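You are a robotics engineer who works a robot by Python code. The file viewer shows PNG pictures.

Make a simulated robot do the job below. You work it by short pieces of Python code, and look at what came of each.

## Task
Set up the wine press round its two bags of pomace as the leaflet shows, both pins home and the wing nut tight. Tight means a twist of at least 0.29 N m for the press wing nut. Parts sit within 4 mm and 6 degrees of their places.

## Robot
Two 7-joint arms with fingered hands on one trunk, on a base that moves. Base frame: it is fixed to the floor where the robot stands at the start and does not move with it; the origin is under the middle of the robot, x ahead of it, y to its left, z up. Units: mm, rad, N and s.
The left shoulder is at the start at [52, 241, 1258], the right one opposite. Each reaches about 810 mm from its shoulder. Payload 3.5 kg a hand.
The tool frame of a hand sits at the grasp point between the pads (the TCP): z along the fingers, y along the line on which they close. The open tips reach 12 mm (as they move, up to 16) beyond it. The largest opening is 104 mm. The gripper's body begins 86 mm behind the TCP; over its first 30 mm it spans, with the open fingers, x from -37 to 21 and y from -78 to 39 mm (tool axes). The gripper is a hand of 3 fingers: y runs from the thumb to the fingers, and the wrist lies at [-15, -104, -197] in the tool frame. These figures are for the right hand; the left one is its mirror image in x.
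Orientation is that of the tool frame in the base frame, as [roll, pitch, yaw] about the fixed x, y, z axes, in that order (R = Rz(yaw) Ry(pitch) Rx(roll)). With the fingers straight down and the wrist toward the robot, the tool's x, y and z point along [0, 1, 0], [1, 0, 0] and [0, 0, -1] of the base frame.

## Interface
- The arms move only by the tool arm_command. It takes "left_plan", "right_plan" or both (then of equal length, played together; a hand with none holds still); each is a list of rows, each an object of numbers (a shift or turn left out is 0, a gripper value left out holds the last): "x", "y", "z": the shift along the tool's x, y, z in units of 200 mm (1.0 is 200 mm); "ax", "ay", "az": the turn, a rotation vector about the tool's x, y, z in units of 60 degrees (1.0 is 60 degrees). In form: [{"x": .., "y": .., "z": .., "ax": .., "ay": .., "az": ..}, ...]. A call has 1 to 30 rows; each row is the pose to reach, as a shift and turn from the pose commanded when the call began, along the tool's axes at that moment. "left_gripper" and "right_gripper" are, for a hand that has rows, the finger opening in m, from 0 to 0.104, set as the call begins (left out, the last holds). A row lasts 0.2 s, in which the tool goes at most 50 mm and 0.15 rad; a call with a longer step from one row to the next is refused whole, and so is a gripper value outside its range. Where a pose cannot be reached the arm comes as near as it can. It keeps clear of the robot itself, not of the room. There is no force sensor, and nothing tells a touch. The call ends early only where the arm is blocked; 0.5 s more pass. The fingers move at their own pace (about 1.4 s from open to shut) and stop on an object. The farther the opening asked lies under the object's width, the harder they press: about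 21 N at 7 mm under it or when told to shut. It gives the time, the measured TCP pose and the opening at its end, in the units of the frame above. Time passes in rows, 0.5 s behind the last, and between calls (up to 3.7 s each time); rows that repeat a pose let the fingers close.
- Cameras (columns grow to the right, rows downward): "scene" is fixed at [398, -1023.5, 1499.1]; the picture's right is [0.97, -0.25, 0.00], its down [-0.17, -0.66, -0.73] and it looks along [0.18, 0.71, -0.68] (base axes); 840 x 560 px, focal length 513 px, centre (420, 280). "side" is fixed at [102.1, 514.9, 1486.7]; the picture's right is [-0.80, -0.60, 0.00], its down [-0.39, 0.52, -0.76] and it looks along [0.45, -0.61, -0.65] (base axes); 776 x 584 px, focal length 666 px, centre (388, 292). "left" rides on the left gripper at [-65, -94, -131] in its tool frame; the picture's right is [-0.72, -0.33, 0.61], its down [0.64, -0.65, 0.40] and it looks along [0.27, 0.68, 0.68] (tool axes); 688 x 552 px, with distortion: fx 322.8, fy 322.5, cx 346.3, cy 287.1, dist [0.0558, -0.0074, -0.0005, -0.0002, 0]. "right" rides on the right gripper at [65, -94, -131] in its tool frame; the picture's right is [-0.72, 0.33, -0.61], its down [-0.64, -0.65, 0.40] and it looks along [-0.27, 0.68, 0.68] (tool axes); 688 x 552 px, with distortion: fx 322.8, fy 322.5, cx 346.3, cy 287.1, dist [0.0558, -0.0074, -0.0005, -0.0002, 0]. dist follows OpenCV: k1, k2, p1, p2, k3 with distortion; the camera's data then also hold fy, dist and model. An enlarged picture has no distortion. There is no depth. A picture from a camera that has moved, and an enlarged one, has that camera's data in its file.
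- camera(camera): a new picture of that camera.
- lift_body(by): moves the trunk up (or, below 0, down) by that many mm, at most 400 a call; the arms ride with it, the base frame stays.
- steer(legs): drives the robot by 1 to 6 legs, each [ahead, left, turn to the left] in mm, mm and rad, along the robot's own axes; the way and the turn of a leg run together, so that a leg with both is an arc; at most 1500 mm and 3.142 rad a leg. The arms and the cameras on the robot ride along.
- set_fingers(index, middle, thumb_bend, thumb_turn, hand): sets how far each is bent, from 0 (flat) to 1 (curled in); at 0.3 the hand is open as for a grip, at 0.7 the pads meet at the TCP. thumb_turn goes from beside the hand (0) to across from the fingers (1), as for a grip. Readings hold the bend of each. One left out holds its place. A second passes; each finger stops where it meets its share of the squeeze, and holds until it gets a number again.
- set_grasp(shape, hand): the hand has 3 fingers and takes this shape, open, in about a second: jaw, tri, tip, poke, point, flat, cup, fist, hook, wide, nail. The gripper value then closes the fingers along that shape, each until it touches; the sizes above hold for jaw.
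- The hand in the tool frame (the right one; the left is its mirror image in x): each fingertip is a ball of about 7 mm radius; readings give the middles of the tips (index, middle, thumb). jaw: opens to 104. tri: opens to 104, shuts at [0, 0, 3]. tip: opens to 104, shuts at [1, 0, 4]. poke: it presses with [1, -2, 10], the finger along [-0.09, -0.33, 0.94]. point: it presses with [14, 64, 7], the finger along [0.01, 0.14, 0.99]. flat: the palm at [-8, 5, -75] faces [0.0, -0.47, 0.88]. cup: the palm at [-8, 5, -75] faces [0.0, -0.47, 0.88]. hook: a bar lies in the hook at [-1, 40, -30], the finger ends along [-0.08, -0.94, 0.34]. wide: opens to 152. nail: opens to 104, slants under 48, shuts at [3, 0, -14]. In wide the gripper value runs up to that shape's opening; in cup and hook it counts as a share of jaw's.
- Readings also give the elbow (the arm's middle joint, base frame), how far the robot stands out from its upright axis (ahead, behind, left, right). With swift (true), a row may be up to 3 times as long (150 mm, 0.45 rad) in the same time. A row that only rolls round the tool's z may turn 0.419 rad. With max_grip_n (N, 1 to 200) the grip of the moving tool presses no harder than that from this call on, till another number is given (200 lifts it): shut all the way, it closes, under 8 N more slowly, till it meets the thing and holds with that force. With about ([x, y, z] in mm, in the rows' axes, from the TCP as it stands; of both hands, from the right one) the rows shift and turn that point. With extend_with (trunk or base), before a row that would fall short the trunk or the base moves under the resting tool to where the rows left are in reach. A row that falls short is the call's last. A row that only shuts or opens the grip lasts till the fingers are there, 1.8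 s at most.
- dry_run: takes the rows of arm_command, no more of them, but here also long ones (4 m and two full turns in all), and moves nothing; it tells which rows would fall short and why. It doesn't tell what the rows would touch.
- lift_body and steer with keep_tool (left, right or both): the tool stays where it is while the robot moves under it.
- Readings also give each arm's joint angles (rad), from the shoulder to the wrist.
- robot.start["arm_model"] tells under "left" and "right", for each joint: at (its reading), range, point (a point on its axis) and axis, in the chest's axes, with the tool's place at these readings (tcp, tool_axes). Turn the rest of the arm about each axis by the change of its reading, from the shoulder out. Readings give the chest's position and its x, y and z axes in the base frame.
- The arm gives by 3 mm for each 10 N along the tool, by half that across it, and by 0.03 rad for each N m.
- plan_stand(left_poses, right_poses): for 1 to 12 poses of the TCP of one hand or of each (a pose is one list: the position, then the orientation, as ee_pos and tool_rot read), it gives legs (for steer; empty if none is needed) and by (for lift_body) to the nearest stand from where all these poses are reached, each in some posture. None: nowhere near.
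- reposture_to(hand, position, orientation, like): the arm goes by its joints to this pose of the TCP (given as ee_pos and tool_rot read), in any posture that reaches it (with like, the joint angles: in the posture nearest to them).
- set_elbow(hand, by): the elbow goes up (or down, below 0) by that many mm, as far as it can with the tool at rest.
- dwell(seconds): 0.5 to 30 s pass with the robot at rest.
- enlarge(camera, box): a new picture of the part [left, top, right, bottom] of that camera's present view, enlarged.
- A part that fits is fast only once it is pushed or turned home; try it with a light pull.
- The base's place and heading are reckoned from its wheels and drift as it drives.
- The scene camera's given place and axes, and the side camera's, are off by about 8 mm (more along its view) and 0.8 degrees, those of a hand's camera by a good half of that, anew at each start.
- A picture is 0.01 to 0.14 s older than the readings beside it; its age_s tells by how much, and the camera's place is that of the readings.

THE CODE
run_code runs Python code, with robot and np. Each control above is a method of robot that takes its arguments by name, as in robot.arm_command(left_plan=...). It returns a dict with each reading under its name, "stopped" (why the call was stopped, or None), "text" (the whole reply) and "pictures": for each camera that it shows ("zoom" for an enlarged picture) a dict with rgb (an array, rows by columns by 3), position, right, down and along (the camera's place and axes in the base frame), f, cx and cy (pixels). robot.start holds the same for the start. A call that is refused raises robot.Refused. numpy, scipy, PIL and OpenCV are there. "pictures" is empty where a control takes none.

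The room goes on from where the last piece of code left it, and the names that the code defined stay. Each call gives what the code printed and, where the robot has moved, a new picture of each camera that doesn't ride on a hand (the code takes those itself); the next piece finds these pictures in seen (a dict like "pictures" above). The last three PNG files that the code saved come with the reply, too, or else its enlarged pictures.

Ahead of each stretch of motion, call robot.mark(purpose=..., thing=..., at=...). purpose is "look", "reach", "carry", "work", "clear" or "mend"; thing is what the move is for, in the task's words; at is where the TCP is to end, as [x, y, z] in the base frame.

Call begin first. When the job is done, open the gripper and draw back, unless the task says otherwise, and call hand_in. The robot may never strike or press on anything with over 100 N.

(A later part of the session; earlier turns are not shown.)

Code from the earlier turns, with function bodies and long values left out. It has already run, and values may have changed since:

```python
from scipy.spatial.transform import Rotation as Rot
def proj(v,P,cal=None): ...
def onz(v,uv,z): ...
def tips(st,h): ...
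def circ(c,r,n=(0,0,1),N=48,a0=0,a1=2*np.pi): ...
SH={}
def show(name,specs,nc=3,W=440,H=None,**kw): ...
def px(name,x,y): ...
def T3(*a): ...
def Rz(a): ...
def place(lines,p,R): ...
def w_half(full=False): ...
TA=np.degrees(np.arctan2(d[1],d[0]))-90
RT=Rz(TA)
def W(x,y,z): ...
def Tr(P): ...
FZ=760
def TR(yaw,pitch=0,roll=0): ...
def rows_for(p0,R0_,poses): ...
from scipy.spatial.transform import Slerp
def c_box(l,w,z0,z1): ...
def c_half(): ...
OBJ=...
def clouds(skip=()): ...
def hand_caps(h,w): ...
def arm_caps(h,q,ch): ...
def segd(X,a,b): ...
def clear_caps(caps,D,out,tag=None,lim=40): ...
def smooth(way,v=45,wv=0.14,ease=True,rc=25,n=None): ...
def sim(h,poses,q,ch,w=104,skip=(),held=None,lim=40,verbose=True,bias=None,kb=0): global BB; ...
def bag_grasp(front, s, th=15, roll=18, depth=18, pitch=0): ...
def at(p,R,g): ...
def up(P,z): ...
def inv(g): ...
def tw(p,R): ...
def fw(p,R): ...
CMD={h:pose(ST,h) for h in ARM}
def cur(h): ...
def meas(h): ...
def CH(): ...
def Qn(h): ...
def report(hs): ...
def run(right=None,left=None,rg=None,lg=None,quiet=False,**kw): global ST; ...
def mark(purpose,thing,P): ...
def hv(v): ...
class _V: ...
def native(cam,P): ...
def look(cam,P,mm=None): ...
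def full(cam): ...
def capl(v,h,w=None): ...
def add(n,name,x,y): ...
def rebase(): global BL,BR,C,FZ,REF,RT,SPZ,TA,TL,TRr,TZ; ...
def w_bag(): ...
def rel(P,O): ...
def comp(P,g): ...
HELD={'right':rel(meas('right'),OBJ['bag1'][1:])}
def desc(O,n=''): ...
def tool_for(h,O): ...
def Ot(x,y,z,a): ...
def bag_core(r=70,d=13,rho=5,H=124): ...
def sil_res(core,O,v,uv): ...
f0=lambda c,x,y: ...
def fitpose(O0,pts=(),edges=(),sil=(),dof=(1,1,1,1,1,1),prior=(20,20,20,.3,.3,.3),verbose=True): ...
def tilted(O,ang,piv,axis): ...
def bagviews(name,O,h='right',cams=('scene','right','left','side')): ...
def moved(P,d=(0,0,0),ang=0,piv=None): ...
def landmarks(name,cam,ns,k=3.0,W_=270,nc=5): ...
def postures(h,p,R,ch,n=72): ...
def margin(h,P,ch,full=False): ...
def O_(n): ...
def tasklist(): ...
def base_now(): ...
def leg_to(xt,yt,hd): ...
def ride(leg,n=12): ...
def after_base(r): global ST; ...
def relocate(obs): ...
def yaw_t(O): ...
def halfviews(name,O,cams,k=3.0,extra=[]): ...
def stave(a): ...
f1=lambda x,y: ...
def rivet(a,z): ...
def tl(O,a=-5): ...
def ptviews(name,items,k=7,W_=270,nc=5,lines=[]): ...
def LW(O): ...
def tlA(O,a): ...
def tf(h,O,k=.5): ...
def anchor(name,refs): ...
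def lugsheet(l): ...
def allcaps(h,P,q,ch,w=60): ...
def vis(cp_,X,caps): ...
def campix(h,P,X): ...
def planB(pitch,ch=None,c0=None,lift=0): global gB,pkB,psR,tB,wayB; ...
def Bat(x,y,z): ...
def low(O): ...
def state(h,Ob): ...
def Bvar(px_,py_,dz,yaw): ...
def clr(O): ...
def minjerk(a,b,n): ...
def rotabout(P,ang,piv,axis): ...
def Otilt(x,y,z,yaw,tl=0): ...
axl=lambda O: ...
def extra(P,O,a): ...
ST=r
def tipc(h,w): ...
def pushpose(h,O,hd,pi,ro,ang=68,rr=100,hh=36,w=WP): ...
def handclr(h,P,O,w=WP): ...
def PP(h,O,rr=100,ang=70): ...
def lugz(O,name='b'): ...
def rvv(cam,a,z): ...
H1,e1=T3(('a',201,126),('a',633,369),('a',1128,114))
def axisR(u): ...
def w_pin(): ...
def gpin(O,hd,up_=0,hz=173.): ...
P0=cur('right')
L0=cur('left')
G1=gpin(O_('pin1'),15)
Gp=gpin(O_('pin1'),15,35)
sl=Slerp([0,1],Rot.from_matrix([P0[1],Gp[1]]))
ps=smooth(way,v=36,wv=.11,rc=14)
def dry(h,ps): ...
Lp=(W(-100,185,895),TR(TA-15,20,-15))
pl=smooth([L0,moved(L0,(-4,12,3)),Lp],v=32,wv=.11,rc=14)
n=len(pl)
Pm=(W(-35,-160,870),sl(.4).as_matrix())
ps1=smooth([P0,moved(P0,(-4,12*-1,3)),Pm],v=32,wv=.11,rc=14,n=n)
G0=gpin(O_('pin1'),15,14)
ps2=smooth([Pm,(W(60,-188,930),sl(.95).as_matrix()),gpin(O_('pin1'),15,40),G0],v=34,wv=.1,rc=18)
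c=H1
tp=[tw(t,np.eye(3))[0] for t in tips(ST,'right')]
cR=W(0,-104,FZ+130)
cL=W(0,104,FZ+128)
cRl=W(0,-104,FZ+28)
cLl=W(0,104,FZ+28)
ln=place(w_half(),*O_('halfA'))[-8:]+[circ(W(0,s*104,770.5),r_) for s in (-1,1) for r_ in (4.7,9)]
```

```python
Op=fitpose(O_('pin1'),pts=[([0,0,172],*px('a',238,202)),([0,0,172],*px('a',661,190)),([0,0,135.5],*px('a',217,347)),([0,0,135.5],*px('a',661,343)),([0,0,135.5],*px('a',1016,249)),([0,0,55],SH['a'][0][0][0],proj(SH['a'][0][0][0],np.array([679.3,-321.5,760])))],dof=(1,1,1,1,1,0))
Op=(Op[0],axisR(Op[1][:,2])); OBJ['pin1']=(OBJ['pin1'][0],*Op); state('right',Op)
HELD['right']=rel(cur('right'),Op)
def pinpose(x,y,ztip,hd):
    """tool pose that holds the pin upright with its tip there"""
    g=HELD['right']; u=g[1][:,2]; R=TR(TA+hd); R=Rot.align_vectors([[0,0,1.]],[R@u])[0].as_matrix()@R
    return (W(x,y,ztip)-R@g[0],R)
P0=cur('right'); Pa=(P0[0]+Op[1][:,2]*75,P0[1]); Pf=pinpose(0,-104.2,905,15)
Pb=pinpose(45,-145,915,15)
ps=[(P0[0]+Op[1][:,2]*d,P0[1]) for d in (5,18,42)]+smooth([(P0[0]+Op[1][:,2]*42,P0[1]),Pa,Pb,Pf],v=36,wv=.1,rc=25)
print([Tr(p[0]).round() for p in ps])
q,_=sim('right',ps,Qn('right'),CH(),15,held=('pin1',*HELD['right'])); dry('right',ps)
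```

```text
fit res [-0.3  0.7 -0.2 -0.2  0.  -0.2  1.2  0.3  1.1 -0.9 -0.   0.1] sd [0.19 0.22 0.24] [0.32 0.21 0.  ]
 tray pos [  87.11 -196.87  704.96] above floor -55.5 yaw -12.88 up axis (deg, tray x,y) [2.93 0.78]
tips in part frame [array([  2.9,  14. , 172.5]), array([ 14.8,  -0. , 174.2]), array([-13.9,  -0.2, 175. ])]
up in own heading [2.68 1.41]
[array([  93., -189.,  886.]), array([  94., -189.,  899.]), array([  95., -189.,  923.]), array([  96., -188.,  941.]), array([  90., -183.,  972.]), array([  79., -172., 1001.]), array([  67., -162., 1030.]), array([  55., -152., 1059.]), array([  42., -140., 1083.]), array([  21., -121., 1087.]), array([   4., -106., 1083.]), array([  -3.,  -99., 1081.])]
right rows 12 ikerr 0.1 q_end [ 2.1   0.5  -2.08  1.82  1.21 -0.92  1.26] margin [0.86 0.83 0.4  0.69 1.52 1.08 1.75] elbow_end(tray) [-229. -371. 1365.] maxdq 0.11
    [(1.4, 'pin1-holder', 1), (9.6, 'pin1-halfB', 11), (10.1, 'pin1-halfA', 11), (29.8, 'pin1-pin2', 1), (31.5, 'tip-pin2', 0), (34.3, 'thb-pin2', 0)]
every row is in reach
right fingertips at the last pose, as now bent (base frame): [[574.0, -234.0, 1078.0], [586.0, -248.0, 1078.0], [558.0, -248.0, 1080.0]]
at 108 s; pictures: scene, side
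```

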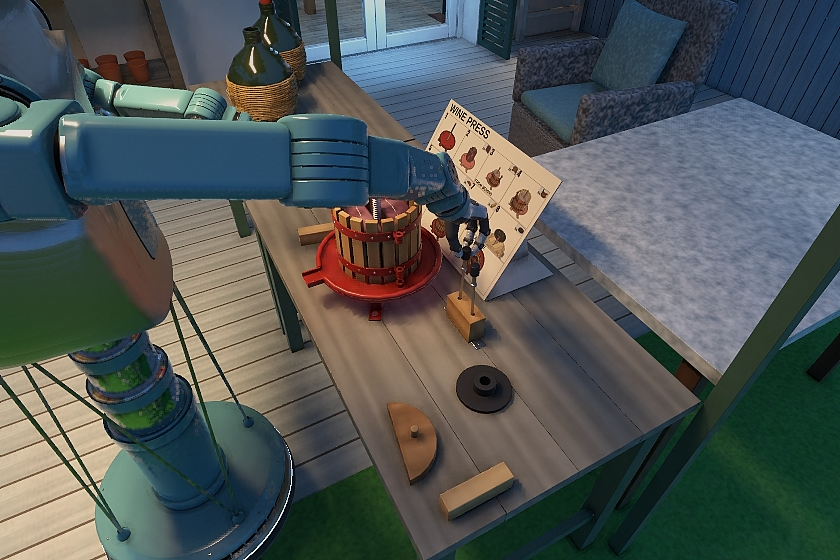

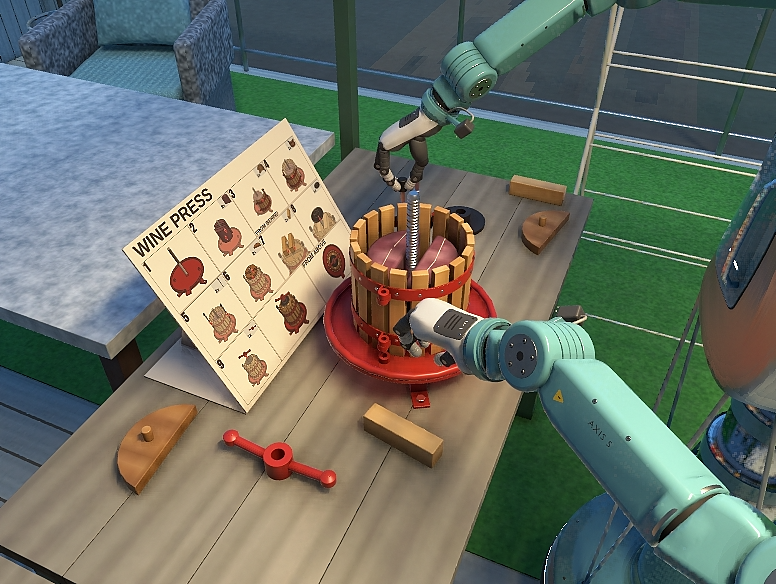

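```python
Pf=pinpose(0,-104.5,924,15); Pb=pinpose(42,-142,926,15)
ps=[(P0[0]+Op[1][:,2]*d,P0[1]) for d in (5,18,42)]+smooth([(P0[0]+Op[1][:,2]*42,P0[1]),Pa,Pb,Pf],v=36,wv=.1,rc=25)[0:]
ps=smooth([P0,Pa,Pb,Pf],v=34,wv=.1,rc=22); ps=[(P0[0]+Op[1][:,2]*5,P0[1])]+ps
q,_=sim('right',ps,Qn('right'),CH(),15,held=('pin1',*HELD['right']))
mark('carry','first pin',Pf)
run(right=ps)
O=comp(cur('right'),HELD['right'])
def pinviews(O,cams,s=-1):
    tip=O[0]+O[1]@[0,0,6]; col=O[0]+O[1]@[0,0,150]; L=W(0,s*104,FZ+135)
    ln=place(w_pin(),*O)+[circ(L,4.2),circ(L,8)]
    sp=[]
    for cam in cams:
        c=(tip+L)/2 if tip[2]>L[2] else tip
        sp.append((look(cam,c,70),c,6.5))
    for cam in cams: sp.append((look(cam,col,70),col,6.5))
    show('a',sp,nc=len(cams),W=440,H=440,gain=1.5,lines=ln)
pinviews(O,['scene','side','right'])
```

```text
right rows 12 ikerr 0.1 q_end [ 2.14  0.5  -2.06  1.82  1.27 -0.94  1.22] margin [0.83 0.83 0.4  0.69 1.51 1.07 1.79] elbow_end(tray) [-233. -372. 1374.] maxdq 0.10
    [(1.8, 'pin1-holder', 2), (11.2, 'pin1-halfA', 11), (11.4, 'pin1-halfB', 11), (29.8, 'pin1-pin2', 1), (31.5, 'tip-pin2', 0), (34.3, 'thb-pin2', 0)]
t=111.4 right at [ 566.52 -247.58 1100.5 ] tray [  -3.49  -98.91 1100.5 ] err [-0.56  0.56  0.14] rot [-0.3  -0.01 -0.11] w 13.4 bend [0.69, 0.64, 0.66, 1.0]
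   tips [[6.0, 11.4, 3.7], [-12.0, 15.1, 4.6], [-0.7, -10.7, 2.3]] q [ 2.14  0.5  -2.05  1.82  1.27 -0.96  1.21] elbow(tray) [-231. -374. 1369.]
chest moved [ 1.9 -0.9 -2. ]
at 111 s; pictures: scene, side, a.png
```

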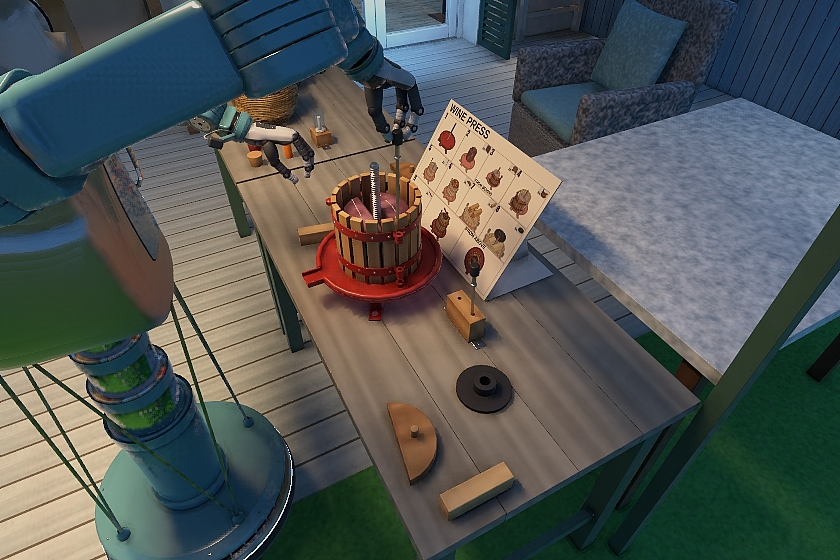

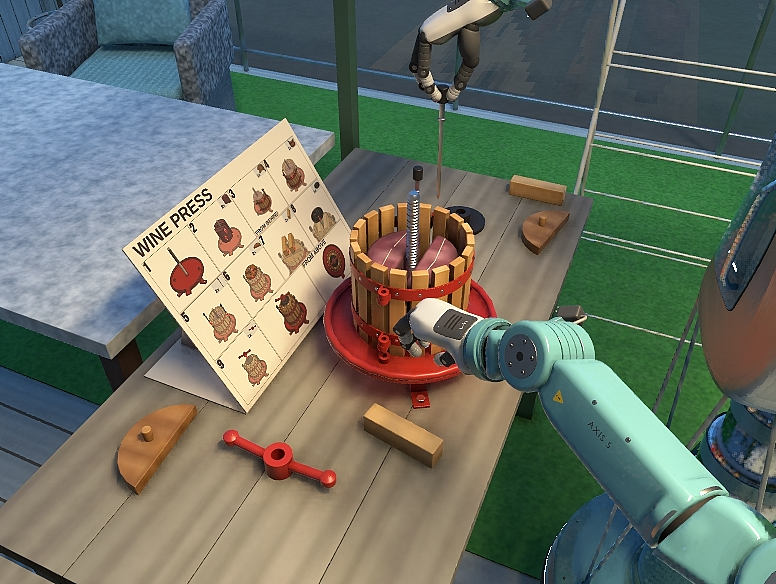

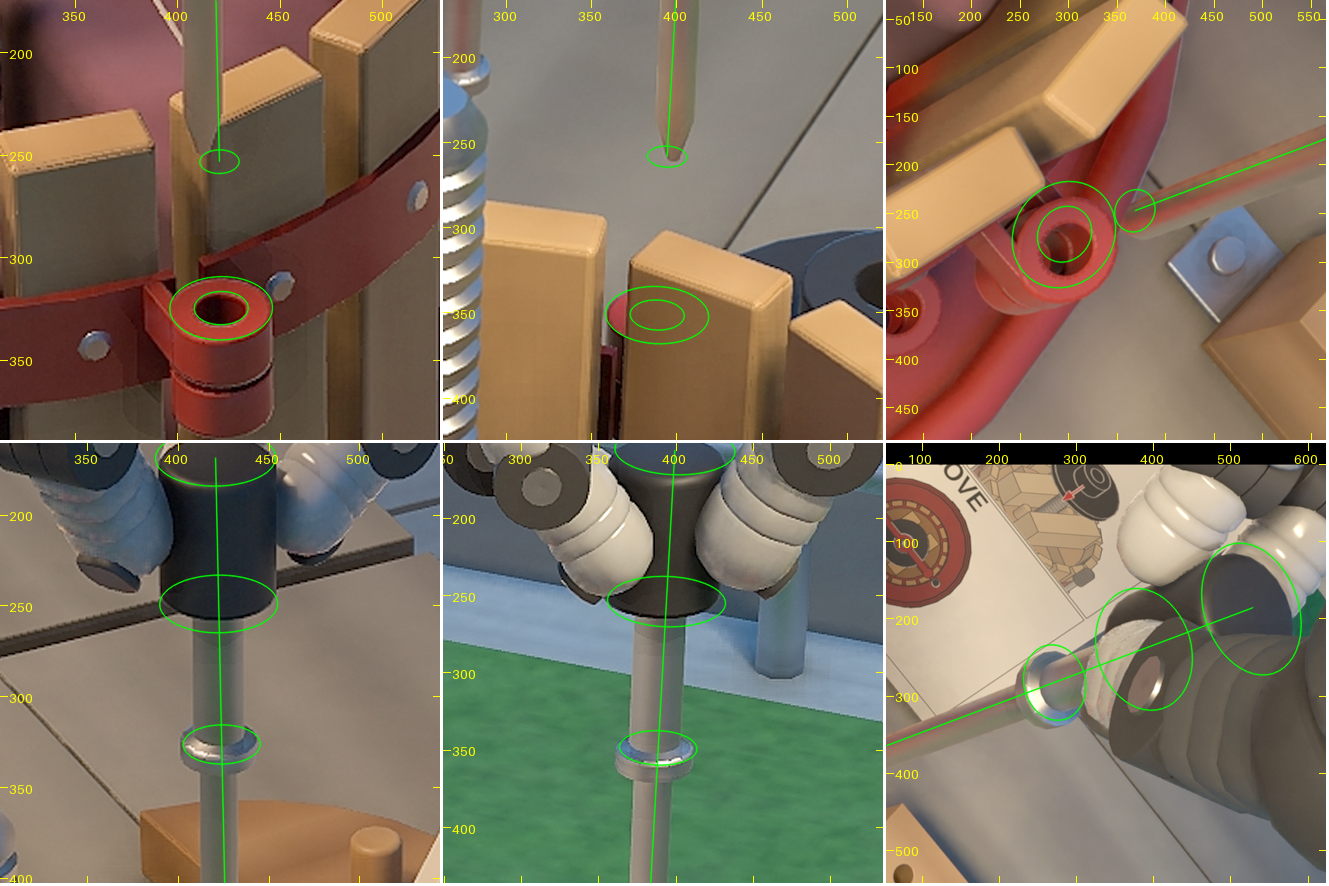

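```python
anchor('a',[(W(0,-104.3,FZ+135),1066,249)])
ax_=[[0,0,0],[0,0,130]]
Op=fitpose(O,pts=[([0,0,0],*px('a',674,159)),([0,0,0],*px('a',206,156)),([0,0,134.5],*px('a',219,752)),([0,0,134.5],*px('a',654,759)),([0,0,134.5],*px('a',1050,689))],edges=[(ax_,*px('a',202,50)),(ax_,*px('a',677,60)),(ax_,*px('a',1280,168)),(ax_,*px('a',1180,207)),(ax_,*px('a',218,850)),(ax_,*px('a',650,850))],dof=(1,1,1,1,1,0))
Op=(Op[0],axisR(Op[1][:,2])); OBJ['pin1']=(OBJ['pin1'][0],*Op)
```

```text
anchor right [0.33 0.82 0.06] [ 0.17 -0.07  0.07] [-0. -0.]
fit res [ 0.1  0.2  0.   0.5  0.1 -0.5  0.2 -0.3 -0.2  0.  -0.5 -0.3  0.2  0.3 -0.4 -0.2] sd [0.12 0.13 0.21] [0.15 0.11 0.  ]
 tray pos [  -1.69 -103.5   924.24] above floor 163.8 yaw -12.85 up axis (deg, tray x,y) [ 0.74 -0.08]
at 111 s; pictures: none, as the robot has not moved
```

```python
HELD['right']=rel(cur('right'),Op)
zs=[916,905,897,890,880,865,845,826,814]
ps=[pinpose(0,-104.3,z,15) for z in zs]
mark('work','first pin',pinpose(0,-104.3,760,15))
run(right=ps)
O=comp(cur('right'),HELD['right'])
def pinviews2(O,cams,s=-1):
    U=W(0,s*104,FZ+130); L=W(0,s*104,FZ+42); col=O[0]+O[1]@[0,0,150]
    ln=place(w_pin(),*O)+[circ(W(0,s*104,FZ+45),4.2)]
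    show('a',[(look(cam,c,70),c,6.5) for c in (col,U,L) for cam in cams],nc=len(cams),W=440,H=400,gain=1.6,lines=ln)
pinviews2(O,['scene','right'])
```

```text
t=113.8 right at [ 565.51 -250.88  989.3 ] tray [  -5.21 -101.89  989.3 ] err [-1.13 -2.07 -0.79] rot [0.04 0.17 0.01] w 8.3 bend [0.67, 0.67, 0.67, 1.0]
   tips [[6.0, 10.6, 4.1], [-10.1, 11.1, 4.1], [0.1, -12.5, 2.8]] q [ 1.9   0.48 -2.13  1.81  0.92 -0.88  1.44] elbow(tray) [-211. -366. 1308.]
at 114 s; pictures: scene, side, a.png
```

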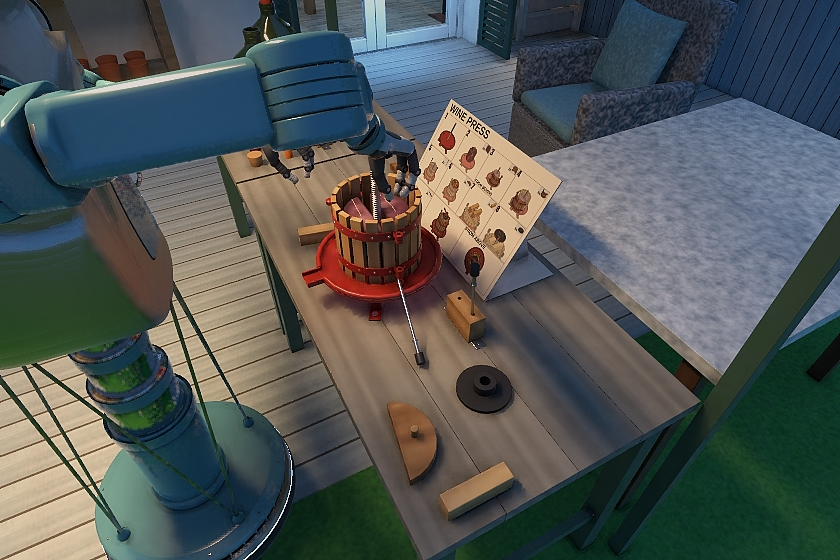

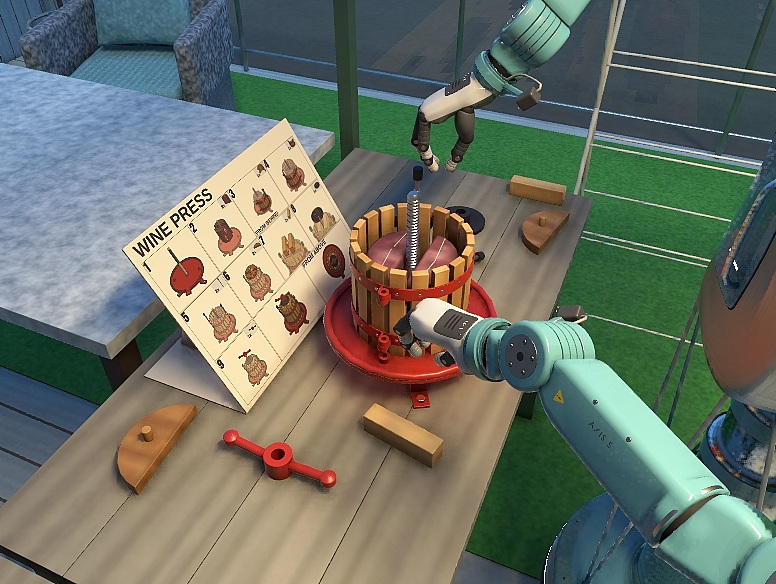

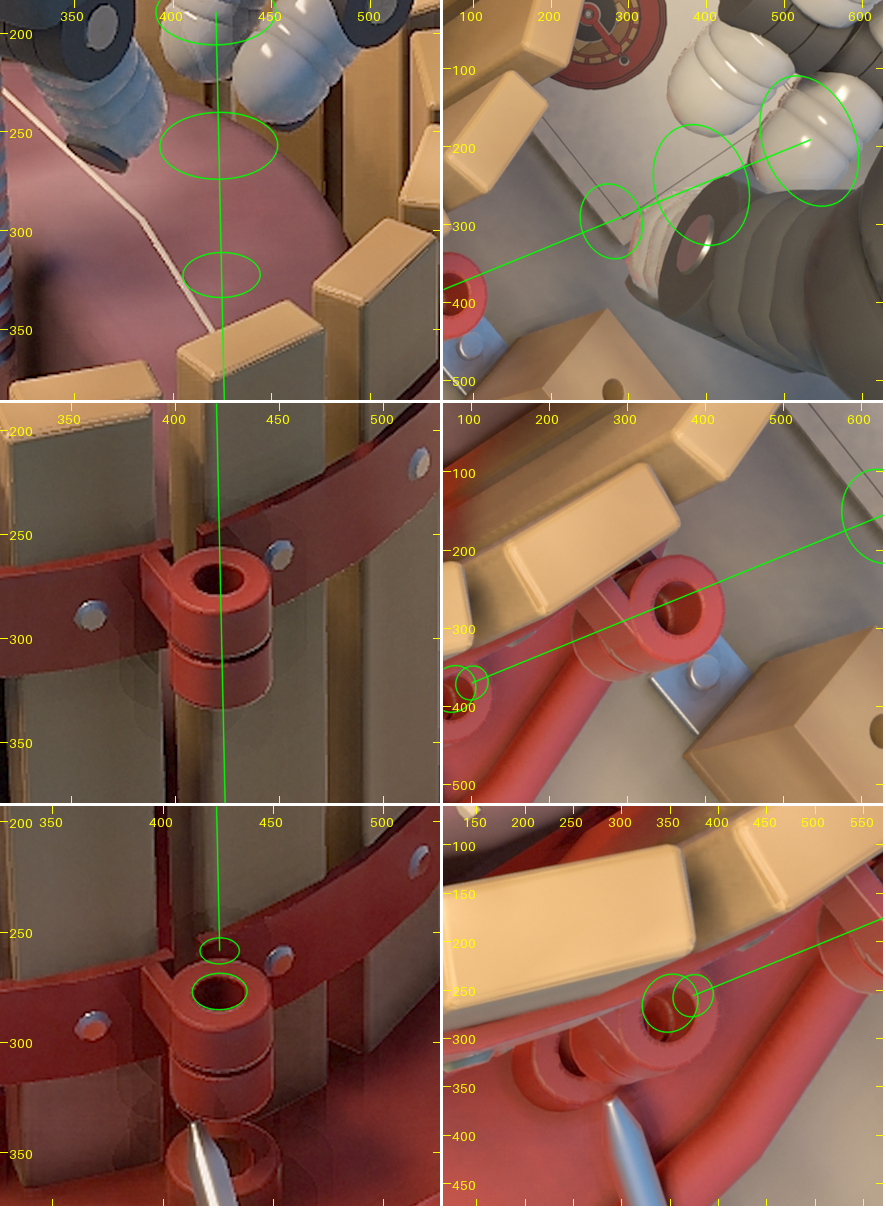

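```python
Hh=onz(full('scene'),np.array([0,0.]),709) if False else None
v=look('scene',W(-10,-190,740),220); c=W(-10,-190,740)
vr=full('right')
show('a',[(v,c,4.2),(vr,(344,276),1.0),(look('side',W(-25,-260,712),120),W(-25,-260,712),5)],nc=3,W=600,H=760,gain=1.5)
```

```text
at 114 s; pictures: a.png
```

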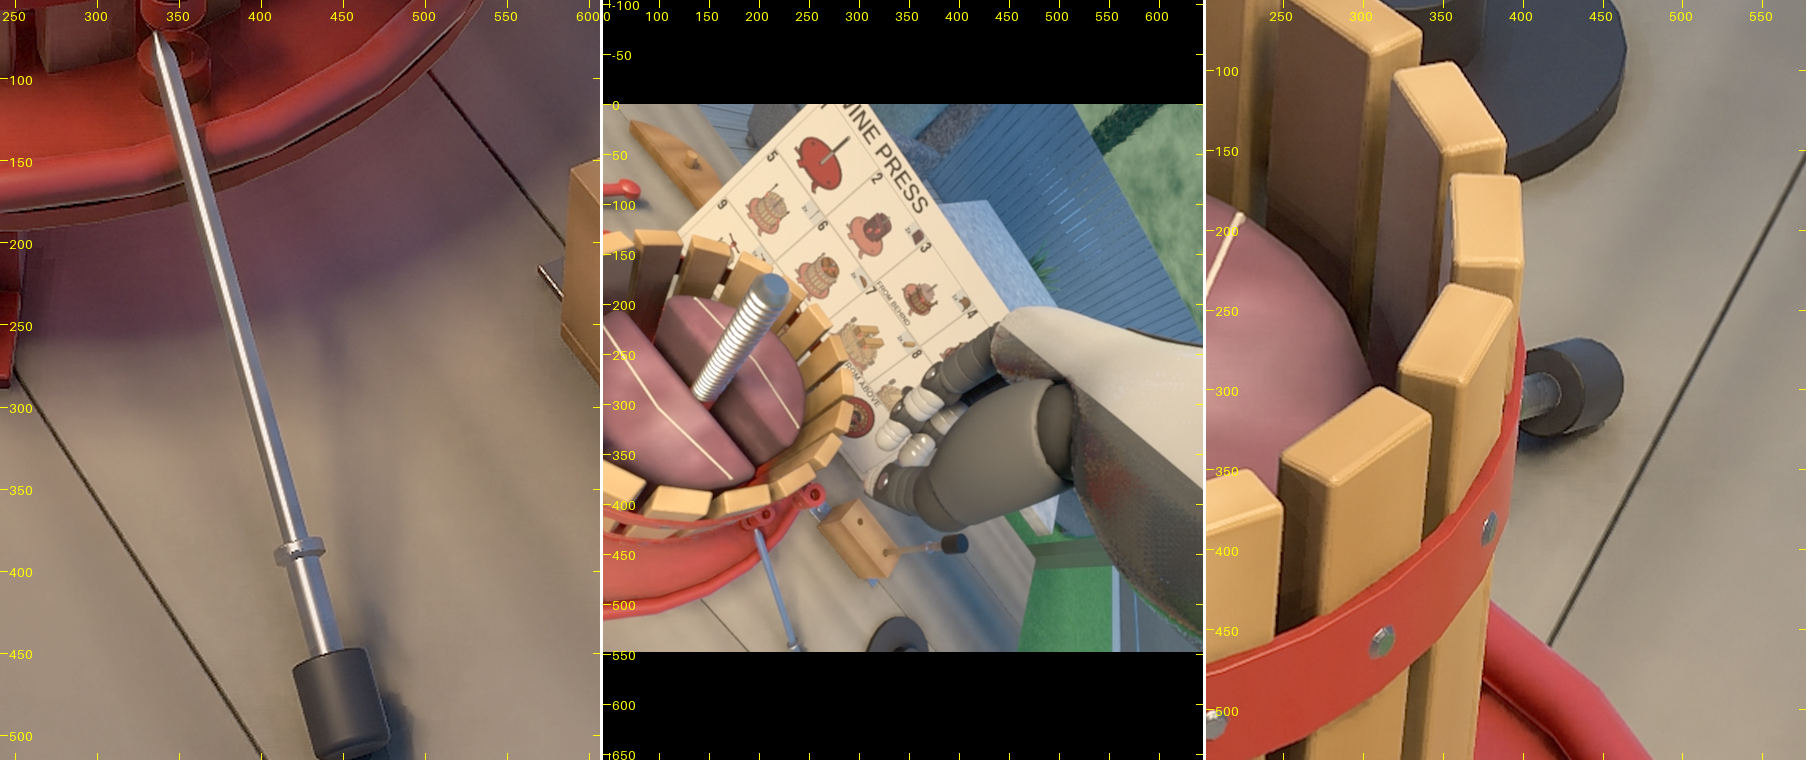

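```python
Xh,e=T3(('a',342,705),('a',1577,386)); Xt,e2=T3(('a',156,32),('a',758,529)); print(Tr(Xh),e,Tr(Xt),e2,np.linalg.norm(Xh-Xt))
O0=(Xt,axisR(Xh-Xt))
Op=fitpose(O0,pts=[([0,0,0],*px('a',156,32)),([0,0,0],*px('a',758,529)),([0,0,172],*px('a',342,705)),([0,0,172],*px('a',1577,386)),([0,0,134.5],*px('a',299,551)),([0,0,134.5],*px('a',795,647))],dof=(1,1,1,1,1,1))
Op=(Op[0],axisR(Op[1][:,2])); OBJ['pin1']=(OBJ['pin1'][0],*Op)
d=-Op[1][:,2]; print('dir',RT.T@d,np.degrees(np.arcsin(d[2])),[ (s,Tr(Op[0]+Op[1]@[0,0,s]).round(1)) for s in (0,100,134,150,172,184)])
c=Op[0]+Op[1]@[0,0,100]
show('b',[(SH['a'][0][0][0],c,3.8),(look('right',c,200),c,3),(SH['a'][0][2][0],Xh,5)],nc=3,W=500,H=760,gain=1.5,lines=place(w_pin(),*Op))
# final orientations for a side grip: pin direction in the tool frame (sin a,0,cos a)
def Rside(al,az):
    """tool z azimuth az (tray, deg); the pin (tip direction) straight down"""
    a=np.radians(al); zt=Rz(TA+az)@[abs(np.sin(a)),0,-np.cos(a)]
    xt=(np.array([0,0,-1.])-np.cos(a)*zt)/np.sin(a); return np.c_[xt,np.cross(zt,xt),zt]
for al in (55,70,90):
    print(al)
    for az in range(-90,121,30):
        R=Rside(al,az); print('  ',az,[round(float(margin('right',(X,R),CH())),2) for X in (W(0,-104,1060),W(0,-104,930),W(0,104,1060),W(0,104,930),W(94,-194,950),W(94,-194,860))], margin('right',(W(0,-104,1060),R),CH(),True)[1])
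```

```text
[ -38.02 -262.5   713.3 ] [1.1 1.1] [  -8.56 -112.94  789.02] [0.4 0.4] 170.20606336666145
fit res [ 0.1 -1.2 -0.2  0.1 -0.1  0.9  0.3 -3.7  0.1  0.6 -0.2 -1.7] sd [0.15 0.22 0.41] [ 0.55 15.43  7.56]
 tray pos [  -8.74 -112.75  790.33] above floor 29.9 yaw -10.29 up axis (deg, tray x,y) [ -9.88 -50.66]
dir [0.17 0.88 0.43] 25.738412094762356 [(0, array([  -8.7, -112.8,  790.3])), (100, array([ -26. , -201.2,  746.9])), (134, array([ -31.8, -231.2,  732.1])), (150, array([ -34.6, -245.4,  725.2])), (172, array([ -38.4, -264.8,  715.6])), (184, array([ -40.5, -275.4,  710.4]))]
55
   -90 [0.1, 0.24, -9.0, -9.0, 0.43, -9.0] [ 0.87 -0.3  -0.69  1.32 -0.87 -1.91 -0.02]
   -60 [0.3, 0.5, -0.08, -0.38, 0.7, 0.7] [ 0.67 -0.1  -0.71  1.82 -0.61 -1.68 -0.37]
   -30 [0.41, 0.63, 0.3, 0.27, 0.87, 0.96] [ 1.34  0.59 -1.47  2.1   0.24 -1.35  0.21]
   0 [0.44, 0.65, 0.57, 0.55, 1.02, 0.87] [ 1.2   0.84 -1.27  2.08  0.66 -0.72 -0.46]
   30 [0.75, 0.86, 0.65, 0.65, 0.5, 0.06] [ 0.9   0.72 -0.74  1.76  1.63 -0.95 -1.79]
   60 [0.56, 0.29, 0.52, 0.31, -9.0, -9.0] [ 1.16  0.57 -0.88  1.23  2.08 -1.44 -2.45]
   90 [-9.0, -9.0, -9.0, -9.0, -9.0, -9.0] None
   120 [-9.0, -9.0, -9.0, -9.0, -9.0, -9.0] None
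70
   -90 [0.09, 0.14, -9.0, -9.0, 0.07, -9.0] [ 0.89 -0.32 -0.81  1.15 -0.98 -1.9  -0.05]
   -60 [0.35, 0.47, -0.21, -9.0, 0.67, 0.59] [ 0.66 -0.05 -0.86  1.76 -0.8  -1.62 -0.36]
   -30 [0.4, 0.69, 0.25, 0.21, 0.88, 0.93] [ 1.38  0.55 -1.69  2.11 -0.07 -1.44  0.28]
   0 [0.38, 0.66, 0.6, 0.55, 1.0, 0.83] [ 1.28  0.88 -1.54  2.13 -0.01 -0.62 -0.01]
   30 [0.69, 0.46, 0.73, 0.69, 0.28, -9.0] [ 0.88  0.86 -0.92  1.82  1.89 -0.57 -2.17]
   60 [0.4, 0.16, 0.47, 0.22, -9.0, -9.0] [ 0.86  0.39 -0.35  1.25  1.84 -1.61 -2.59]
   90 [-9.0, -9.0, -9.0, -9.0, -9.0, -9.0] None
   120 [-9.0, -9.0, -9.0, -9.0, -9.0, -9.0] None
90
   -90 [0.08, -9.0, -9.0, -9.0, -9.0, -9.0] [ 0.93 -0.33 -0.99  0.9  -1.06 -1.9  -0.07]
   -60 [0.42, 0.42, -9.0, -9.0, 0.6, 0.16] [ 0.69  0.02 -1.07  1.63 -1.02 -1.59 -0.3 ]
   -30 [0.49, 0.82, 0.22, 0.11, 0.97, 0.72] [ 1.2   0.5  -1.73  2.02 -0.54 -1.49  0.15]
   0 [0.44, 0.82, 0.59, 0.5, 0.89, 0.59] [ 1.31  0.85 -1.82  2.07 -0.82 -0.77  0.47]
   30 [0.41, 0.54, 0.78, 0.65, 0.39, -9.0] [ 1.34  0.94 -1.75  1.77 -2.45 -0.46  2.11]
   60 [0.18, 0.16, 0.26, -9.0, -9.0, -9.0] [ 1.61  0.63 -2.2   1.16 -2.68 -1.28  2.5 ]
   90 [-9.0, -9.0, -9.0, -9.0, -9.0, -9.0] None
   120 [-9.0, -9.0, -9.0, -9.0, -9.0, -9.0] None
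at 114 s; pictures: b.png
```

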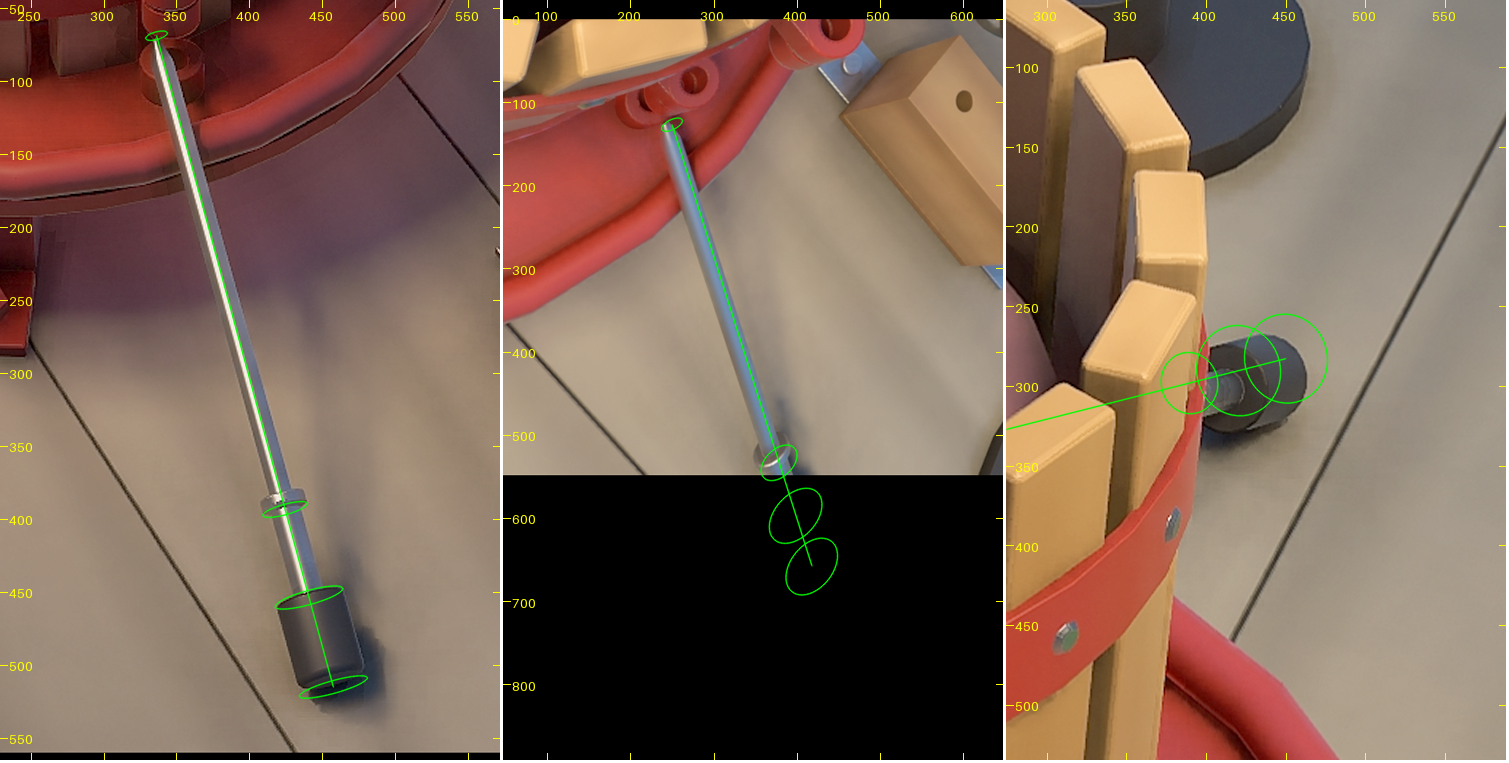

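```python
class FakeV: pass
Xe=None
Op=fitpose(O0,pts=[([0,0,0],*px('a',156,32)),([0,0,0],*px('a',758,529)),([0,0,172],*px('a',342,705)),([0,0,172],*px('a',1577,386)),([0,0,134.5],*px('a',299,551))],dof=(1,1,1,1,1,1),verbose=False)
# constrain: head end rests on the table
vS,uvh=px('a',342,705); Xh=onz(vS,uvh,700.3+8.0+11*0.445); 
tipX=Xt; print(Tr(Xh),np.linalg.norm(Xh-Xt))
Op=(Xh-172*(Xh-Xt)/np.linalg.norm(Xh-Xt),axisR(Xh-Xt)); OBJ['pin1']=(OBJ['pin1'][0],*Op); print(Tr(Op[0]))
def gside(O,s=112.,back=0):
    xt=-O[1][:,2]; yt=np.cross(xt,[0,0,1.]); yt/=np.linalg.norm(yt); zt=np.cross(xt,yt); R=np.c_[xt,yt,zt]
    return (O[0]+O[1]@[0,0,s]-R@[0,0,3.3+back],R)
Gs=gside(Op); print(Tr(Gs[0]),RT.T@Gs[1])
g=rel(Gs,Op)
P0=cur('right'); sl=Slerp([0,1],Rot.from_matrix([P0[1],Gs[1]]))
Gpre=gside(Op,back=22)
ps=smooth([P0,(W(-25,-200,930),sl(.45).as_matrix()),gside(Op,back=80),Gpre],v=38,wv=.12,rc=30)
q,_=sim('right',ps,Qn('right'),CH(),36); dry('right',ps)
qg,_=sim('right',[Gs],q,CH(),36)
for az in (0,10,20):
    Rf=Rside(90,az)
    Pf=(W(0,-104.3,905)-Rf@g[0],Rf); sl2=Slerp([0,1],Rot.from_matrix([Gs[1],Rf]))
    way=[Gs,(Gs[0]+RT@[-4,-18,25],Gs[1]),(W(-40,-240,900),sl2(.3).as_matrix()),(W(-25,-190,1020),sl2(.85).as_matrix()),Pf]
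    p2=smooth(way,v=40,wv=.14,rc=25)
    qq,_=sim('right',p2,qg,CH(),6,held=('pin1',*g))
    for zt in (840,830,825):
        sim('right',[(W(0,-104.3,zt)-Rf@g[0],Rf)],qq,CH(),6,skip=('pin1',))
```

```text
[ -36.8  -262.21  713.19] 169.78675961615218
[  -8.2  -110.99  790.01]
[ -27.1  -210.91  742.94] [[ 0.17  0.98  0.08]
 [ 0.88 -0.19  0.44]
 [ 0.45  0.   -0.89]]
right rows 10 ikerr 0.1 q_end [ 1.06  0.8  -1.83  1.47 -0.02 -0.42  2.22] margin [1.09 0.94 0.41 0.6  2.   1.15 0.78] elbow_end(tray) [-298. -447. 1120.] maxdq 0.16
    [(20.7, 'tip-pin1', 9), (35.7, 'idx-pin1', 9), (37.7, 'mid-pin1', 9)]
every row is in reach
right fingertips at the last pose, as now bent (base frame): [[580.0, -361.0, 761.0], [581.0, -376.0, 754.0], [557.0, -368.0, 760.0]]
right rows 1 ikerr 0.0 q_end [ 1.    0.74 -1.8   1.38 -0.06 -0.4   2.25] margin [1.96 1.14 0.77 1.13 2.8  1.6  0.75] elbow_end(tray) [-296. -433. 1104.] maxdq 0.00
    [(15.1, 'tip-pin1', 0), (23.4, 'idx-pin1', 0), (24.4, 'tip-table', 0), (25.4, 'thb-pin1', 0), (26.7, 'mid-pin1', 0), (35.8, 'mid-table', 0)]
right rows 20 ikerr 0.0 q_end [ 1.5   0.71 -2.21  1.98 -0.95 -0.99  0.75] margin [1.46 1.11 0.36 0.36 1.91 0.96 0.78] elbow_end(tray) [-245. -428. 1201.] maxdq 0.13
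    [(9.6, 'pin1-halfB', 19), (10.3, 'pin1-halfA', 19), (21.5, 'pin1-tray', 0), (35.1, 'pin1-sock', 0)]
right rows 1 ikerr 0.0 q_end [ 1.34  0.62 -2.22  1.78 -1.09 -1.03  0.86] margin [1.62 1.03 0.35 0.73 1.77 0.97 2.14] elbow_end(tray) [-244. -407. 1160.] maxdq 0.00
    [(10.9, 'idx-halfB', 0), (15.7, 'tip-halfB', 0), (19.0, 'idx-halfA', 0), (19.0, 'tip-halfA', 0), (23.0, 'palm-halfB', 0), (35.4, 'mid-halfB', 0), (37.8, 'mid-halfA', 0), (38.9, 'thb-halfB', 0)]
right rows 1 ikerr 0.0 q_end [ 1.32  0.61 -2.22  1.75 -1.11 -1.04  0.88] margin [1.65 1.01 0.35 0.77 1.75 0.97 2.12] elbow_end(tray) [-244. -404. 1153.] maxdq 0.00
    [(0.9, 'idx-halfB', 0), (5.8, 'tip-halfB', 0), (9.4, 'tip-halfA', 0), (11.2, 'idx-halfA', 0), (18.0, 'palm-halfB', 0), (25.4, 'mid-halfB', 0), (28.4, 'mid-halfA', 0), (33.2, 'thb-halfB', 0), (37.7, 'idx-bag1', 0)]
right rows 1 ikerr 0.0 q_end [ 1.31  0.6  -2.22  1.73 -1.12 -1.04  0.89] margin [1.66 1.   0.35 0.79 1.74 0.97 2.11] elbow_end(tray) [-245. -402. 1150.] maxdq 0.00
    [(-4.0, 'idx-halfB', 0), (0.9, 'tip-halfB', 0), (4.6, 'tip-halfA', 0), (8.3, 'idx-halfA', 0), (16.3, 'palm-halfB', 0), (20.4, 'mid-halfB', 0), (23.8, 'mid-halfA', 0), (30.9, 'thb-halfB', 0), (32.8, 'idx-bag1', 0)]
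right rows 21 ikerr 0.0 q_end [ 1.43  0.82 -2.08  1.92 -1.26 -0.71  0.95] margin [1.54 1.2  0.48 0.41 1.6  1.13 0.77] elbow_end(tray) [-269. -454. 1191.] maxdq 0.12
    [(9.6, 'pin1-halfB', 20), (10.2, 'pin1-halfA', 20), (21.1, 'pin1-tray', 0), (34.7, 'pin1-sock', 0)]
right rows 1 ikerr 0.0 q_end [ 1.28  0.73 -2.1   1.72 -1.42 -0.8   1.08] margin [1.69 1.13 0.47 0.8  1.44 1.21 1.92] elbow_end(tray) [-264. -432. 1154.] maxdq 0.00
    [(10.8, 'idx-halfB', 0), (15.9, 'tip-halfB', 0), (19.5, 'tip-halfA', 0), (21.3, 'idx-halfA', 0), (33.3, 'palm-halfB', 0), (35.4, 'mid-halfB', 0), (39.2, 'mid-halfA', 0)]
right rows 1 ikerr 0.0 q_end [ 1.26  0.71 -2.1   1.68 -1.44 -0.81  1.1 ] margin [1.71 1.11 0.47 0.83 1.42 1.19 1.9 ] elbow_end(tray) [-264. -428. 1148.] maxdq 0.00
    [(0.9, 'idx-halfB', 0), (6.0, 'tip-halfB', 0), (9.9, 'tip-halfA', 0), (14.3, 'idx-halfA', 0), (25.4, 'mid-halfB', 0), (29.4, 'palm-halfB', 0), (30.1, 'mid-halfA', 0), (35.4, 'thb-halfB', 0), (39.2, 'thb-halfA', 0)]
right rows 1 ikerr 0.0 q_end [ 1.25  0.7  -2.1   1.66 -1.45 -0.82  1.11] margin [1.72 1.11 0.47 0.85 1.41 1.19 1.89] elbow_end(tray) [-264. -426. 1145.] maxdq 0.00
    [(-4.1, 'idx-halfB', 0), (1.3, 'tip-halfB', 0), (5.2, 'tip-halfA', 0), (11.8, 'idx-halfA', 0), (20.4, 'mid-halfB', 0), (25.7, 'mid-halfA', 0), (28.2, 'palm-halfB', 0), (33.3, 'thb-halfB', 0), (35.5, 'idx-bag1', 0)]
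right rows 21 ikerr 0.0 q_end [ 1.35  0.89 -1.94  1.81 -1.77 -0.54  1.41] margin [1.62 1.2  0.62 0.48 1.09 1.26 0.77] elbow_end(tray) [-285. -467. 1182.] maxdq 0.12
    [(9.6, 'pin1-halfB', 20), (10.2, 'pin1-halfA', 20), (21.7, 'pin1-tray', 0), (35.3, 'pin1-sock', 0)]
right rows 1 ikerr 0.0 q_end [ 1.24  0.78 -2.    1.62 -1.86 -0.68  1.47] margin [1.73 1.18 0.57 0.9  1.   1.33 1.53] elbow_end(tray) [-275. -443. 1150.] maxdq 0.00
    [(11.5, 'idx-halfB', 0), (15.7, 'tip-halfB', 0), (20.0, 'tip-halfA', 0), (23.7, 'idx-halfA', 0), (35.4, 'mid-halfB', 0)]
right rows 1 ikerr 0.0 q_end [ 1.22  0.76 -2.    1.58 -1.88 -0.7   1.48] margin [1.75 1.16 0.56 0.93 0.98 1.31 1.52] elbow_end(tray) [-274. -439. 1145.] maxdq 0.00
    [(2.2, 'idx-halfB', 0), (5.8, 'tip-halfB', 0), (10.5, 'tip-halfA', 0), (17.4, 'idx-halfA', 0), (25.4, 'mid-halfB', 0), (32.0, 'mid-halfA', 0), (36.9, 'thb-halfB', 0), (39.4, 'thb-halfA', 0)]
right rows 1 ikerr 0.0 q_end [ 1.21  0.75 -2.01  1.56 -1.88 -0.71  1.49] margin [1.76 1.15 0.56 0.95 0.98 1.29 1.52] elbow_end(tray) [-274. -437. 1142.] maxdq 0.00
    [(-2.5, 'idx-halfB', 0), (0.8, 'tip-halfB', 0), (6.0, 'tip-halfA', 0), (15.3, 'idx-halfA', 0), (20.4, 'mid-halfB', 0), (27.9, 'mid-halfA', 0), (34.8, 'thb-halfB', 0), (37.4, 'thb-halfA', 0), (39.2, 'idx-bag1', 0)]
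at 114 s; pictures: scene, side
```

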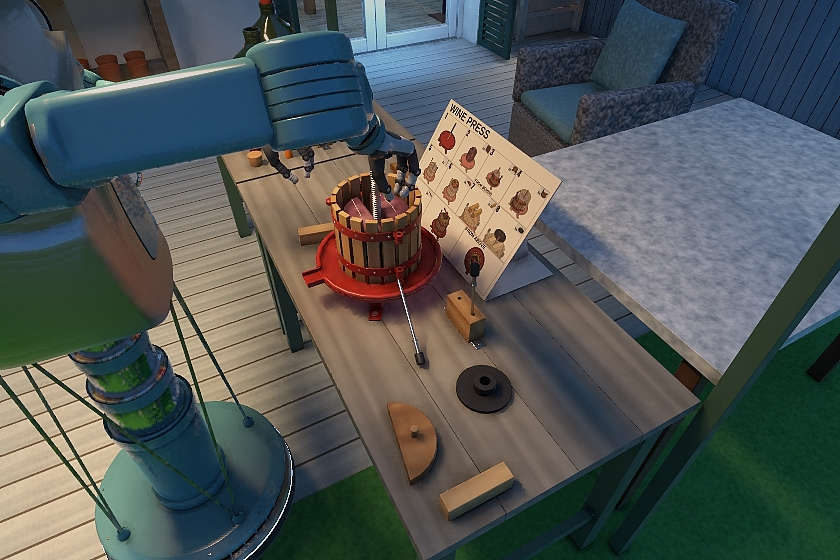

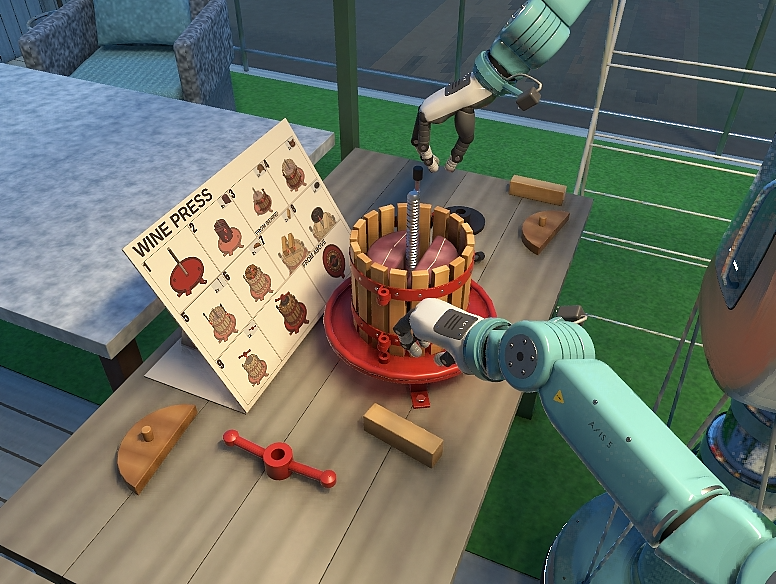

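```python
Gs=gside(Op,133); Gpre=gside(Op,133,back=20)
P0=cur('right'); sl=Slerp([0,1],Rot.from_matrix([P0[1],Gs[1]]))
ps=smooth([P0,(W(-25,-205,930),sl(.45).as_matrix()),gside(Op,133,back=80),Gpre],v=38,wv=.12,rc=30)
q,_=sim('right',ps,Qn('right'),CH(),32)
mark('mend','first pin',Gs)
run(right=ps,rg=32)
tp=[tw(t,np.eye(3))[0] for t in tips(ST,'right')]
c=Op[0]+Op[1]@[0,0,140]
show('a',[(look('right',c,110),c,5.5),(look('scene',c,110),c,5.5),(look('right',Op[0],70),Op[0],5.5),(look('scene',Op[0],70),Op[0],5.5)],nc=2,W=600,H=500,gain=1.5,lines=place(w_pin(),*Op)+[circ(W(0,-104.3,FZ+45),8),circ(W(0,-104.3,FZ+45),4.1)],pts=tp)
```

```text
right rows 10 ikerr 0.1 q_end [ 1.    0.82 -1.79  1.42 -0.06 -0.37  2.23] margin [1.09 0.95 0.41 0.6  2.   1.15 0.77] elbow_end(tray) [-307. -452. 1114.] maxdq 0.17
    [(17.9, 'tip-pin1', 9), (32.2, 'mid-pin1', 9), (33.1, 'tip-table', 9), (33.2, 'idx-pin1', 9), (38.5, 'thb-pin1', 9)]
t=116.3 right at [ 569.86 -388.49  750.5 ] tray [ -31.67 -237.01  750.5 ] err [ 0.32  1.24 -0.96] rot [ 0.06 -0.03 -0.21] w 31.2 bend [0.57, 0.58, 0.58, 1.0]
   tips [[6.0, 23.3, 4.0], [-10.4, 22.5, 4.3], [0.5, -24.0, 3.4]] q [ 1.    0.82 -1.77  1.43 -0.06 -0.37  2.22] elbow(tray) [-306. -453. 1113.]
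at 116 s; pictures: scene, side, a.png
```

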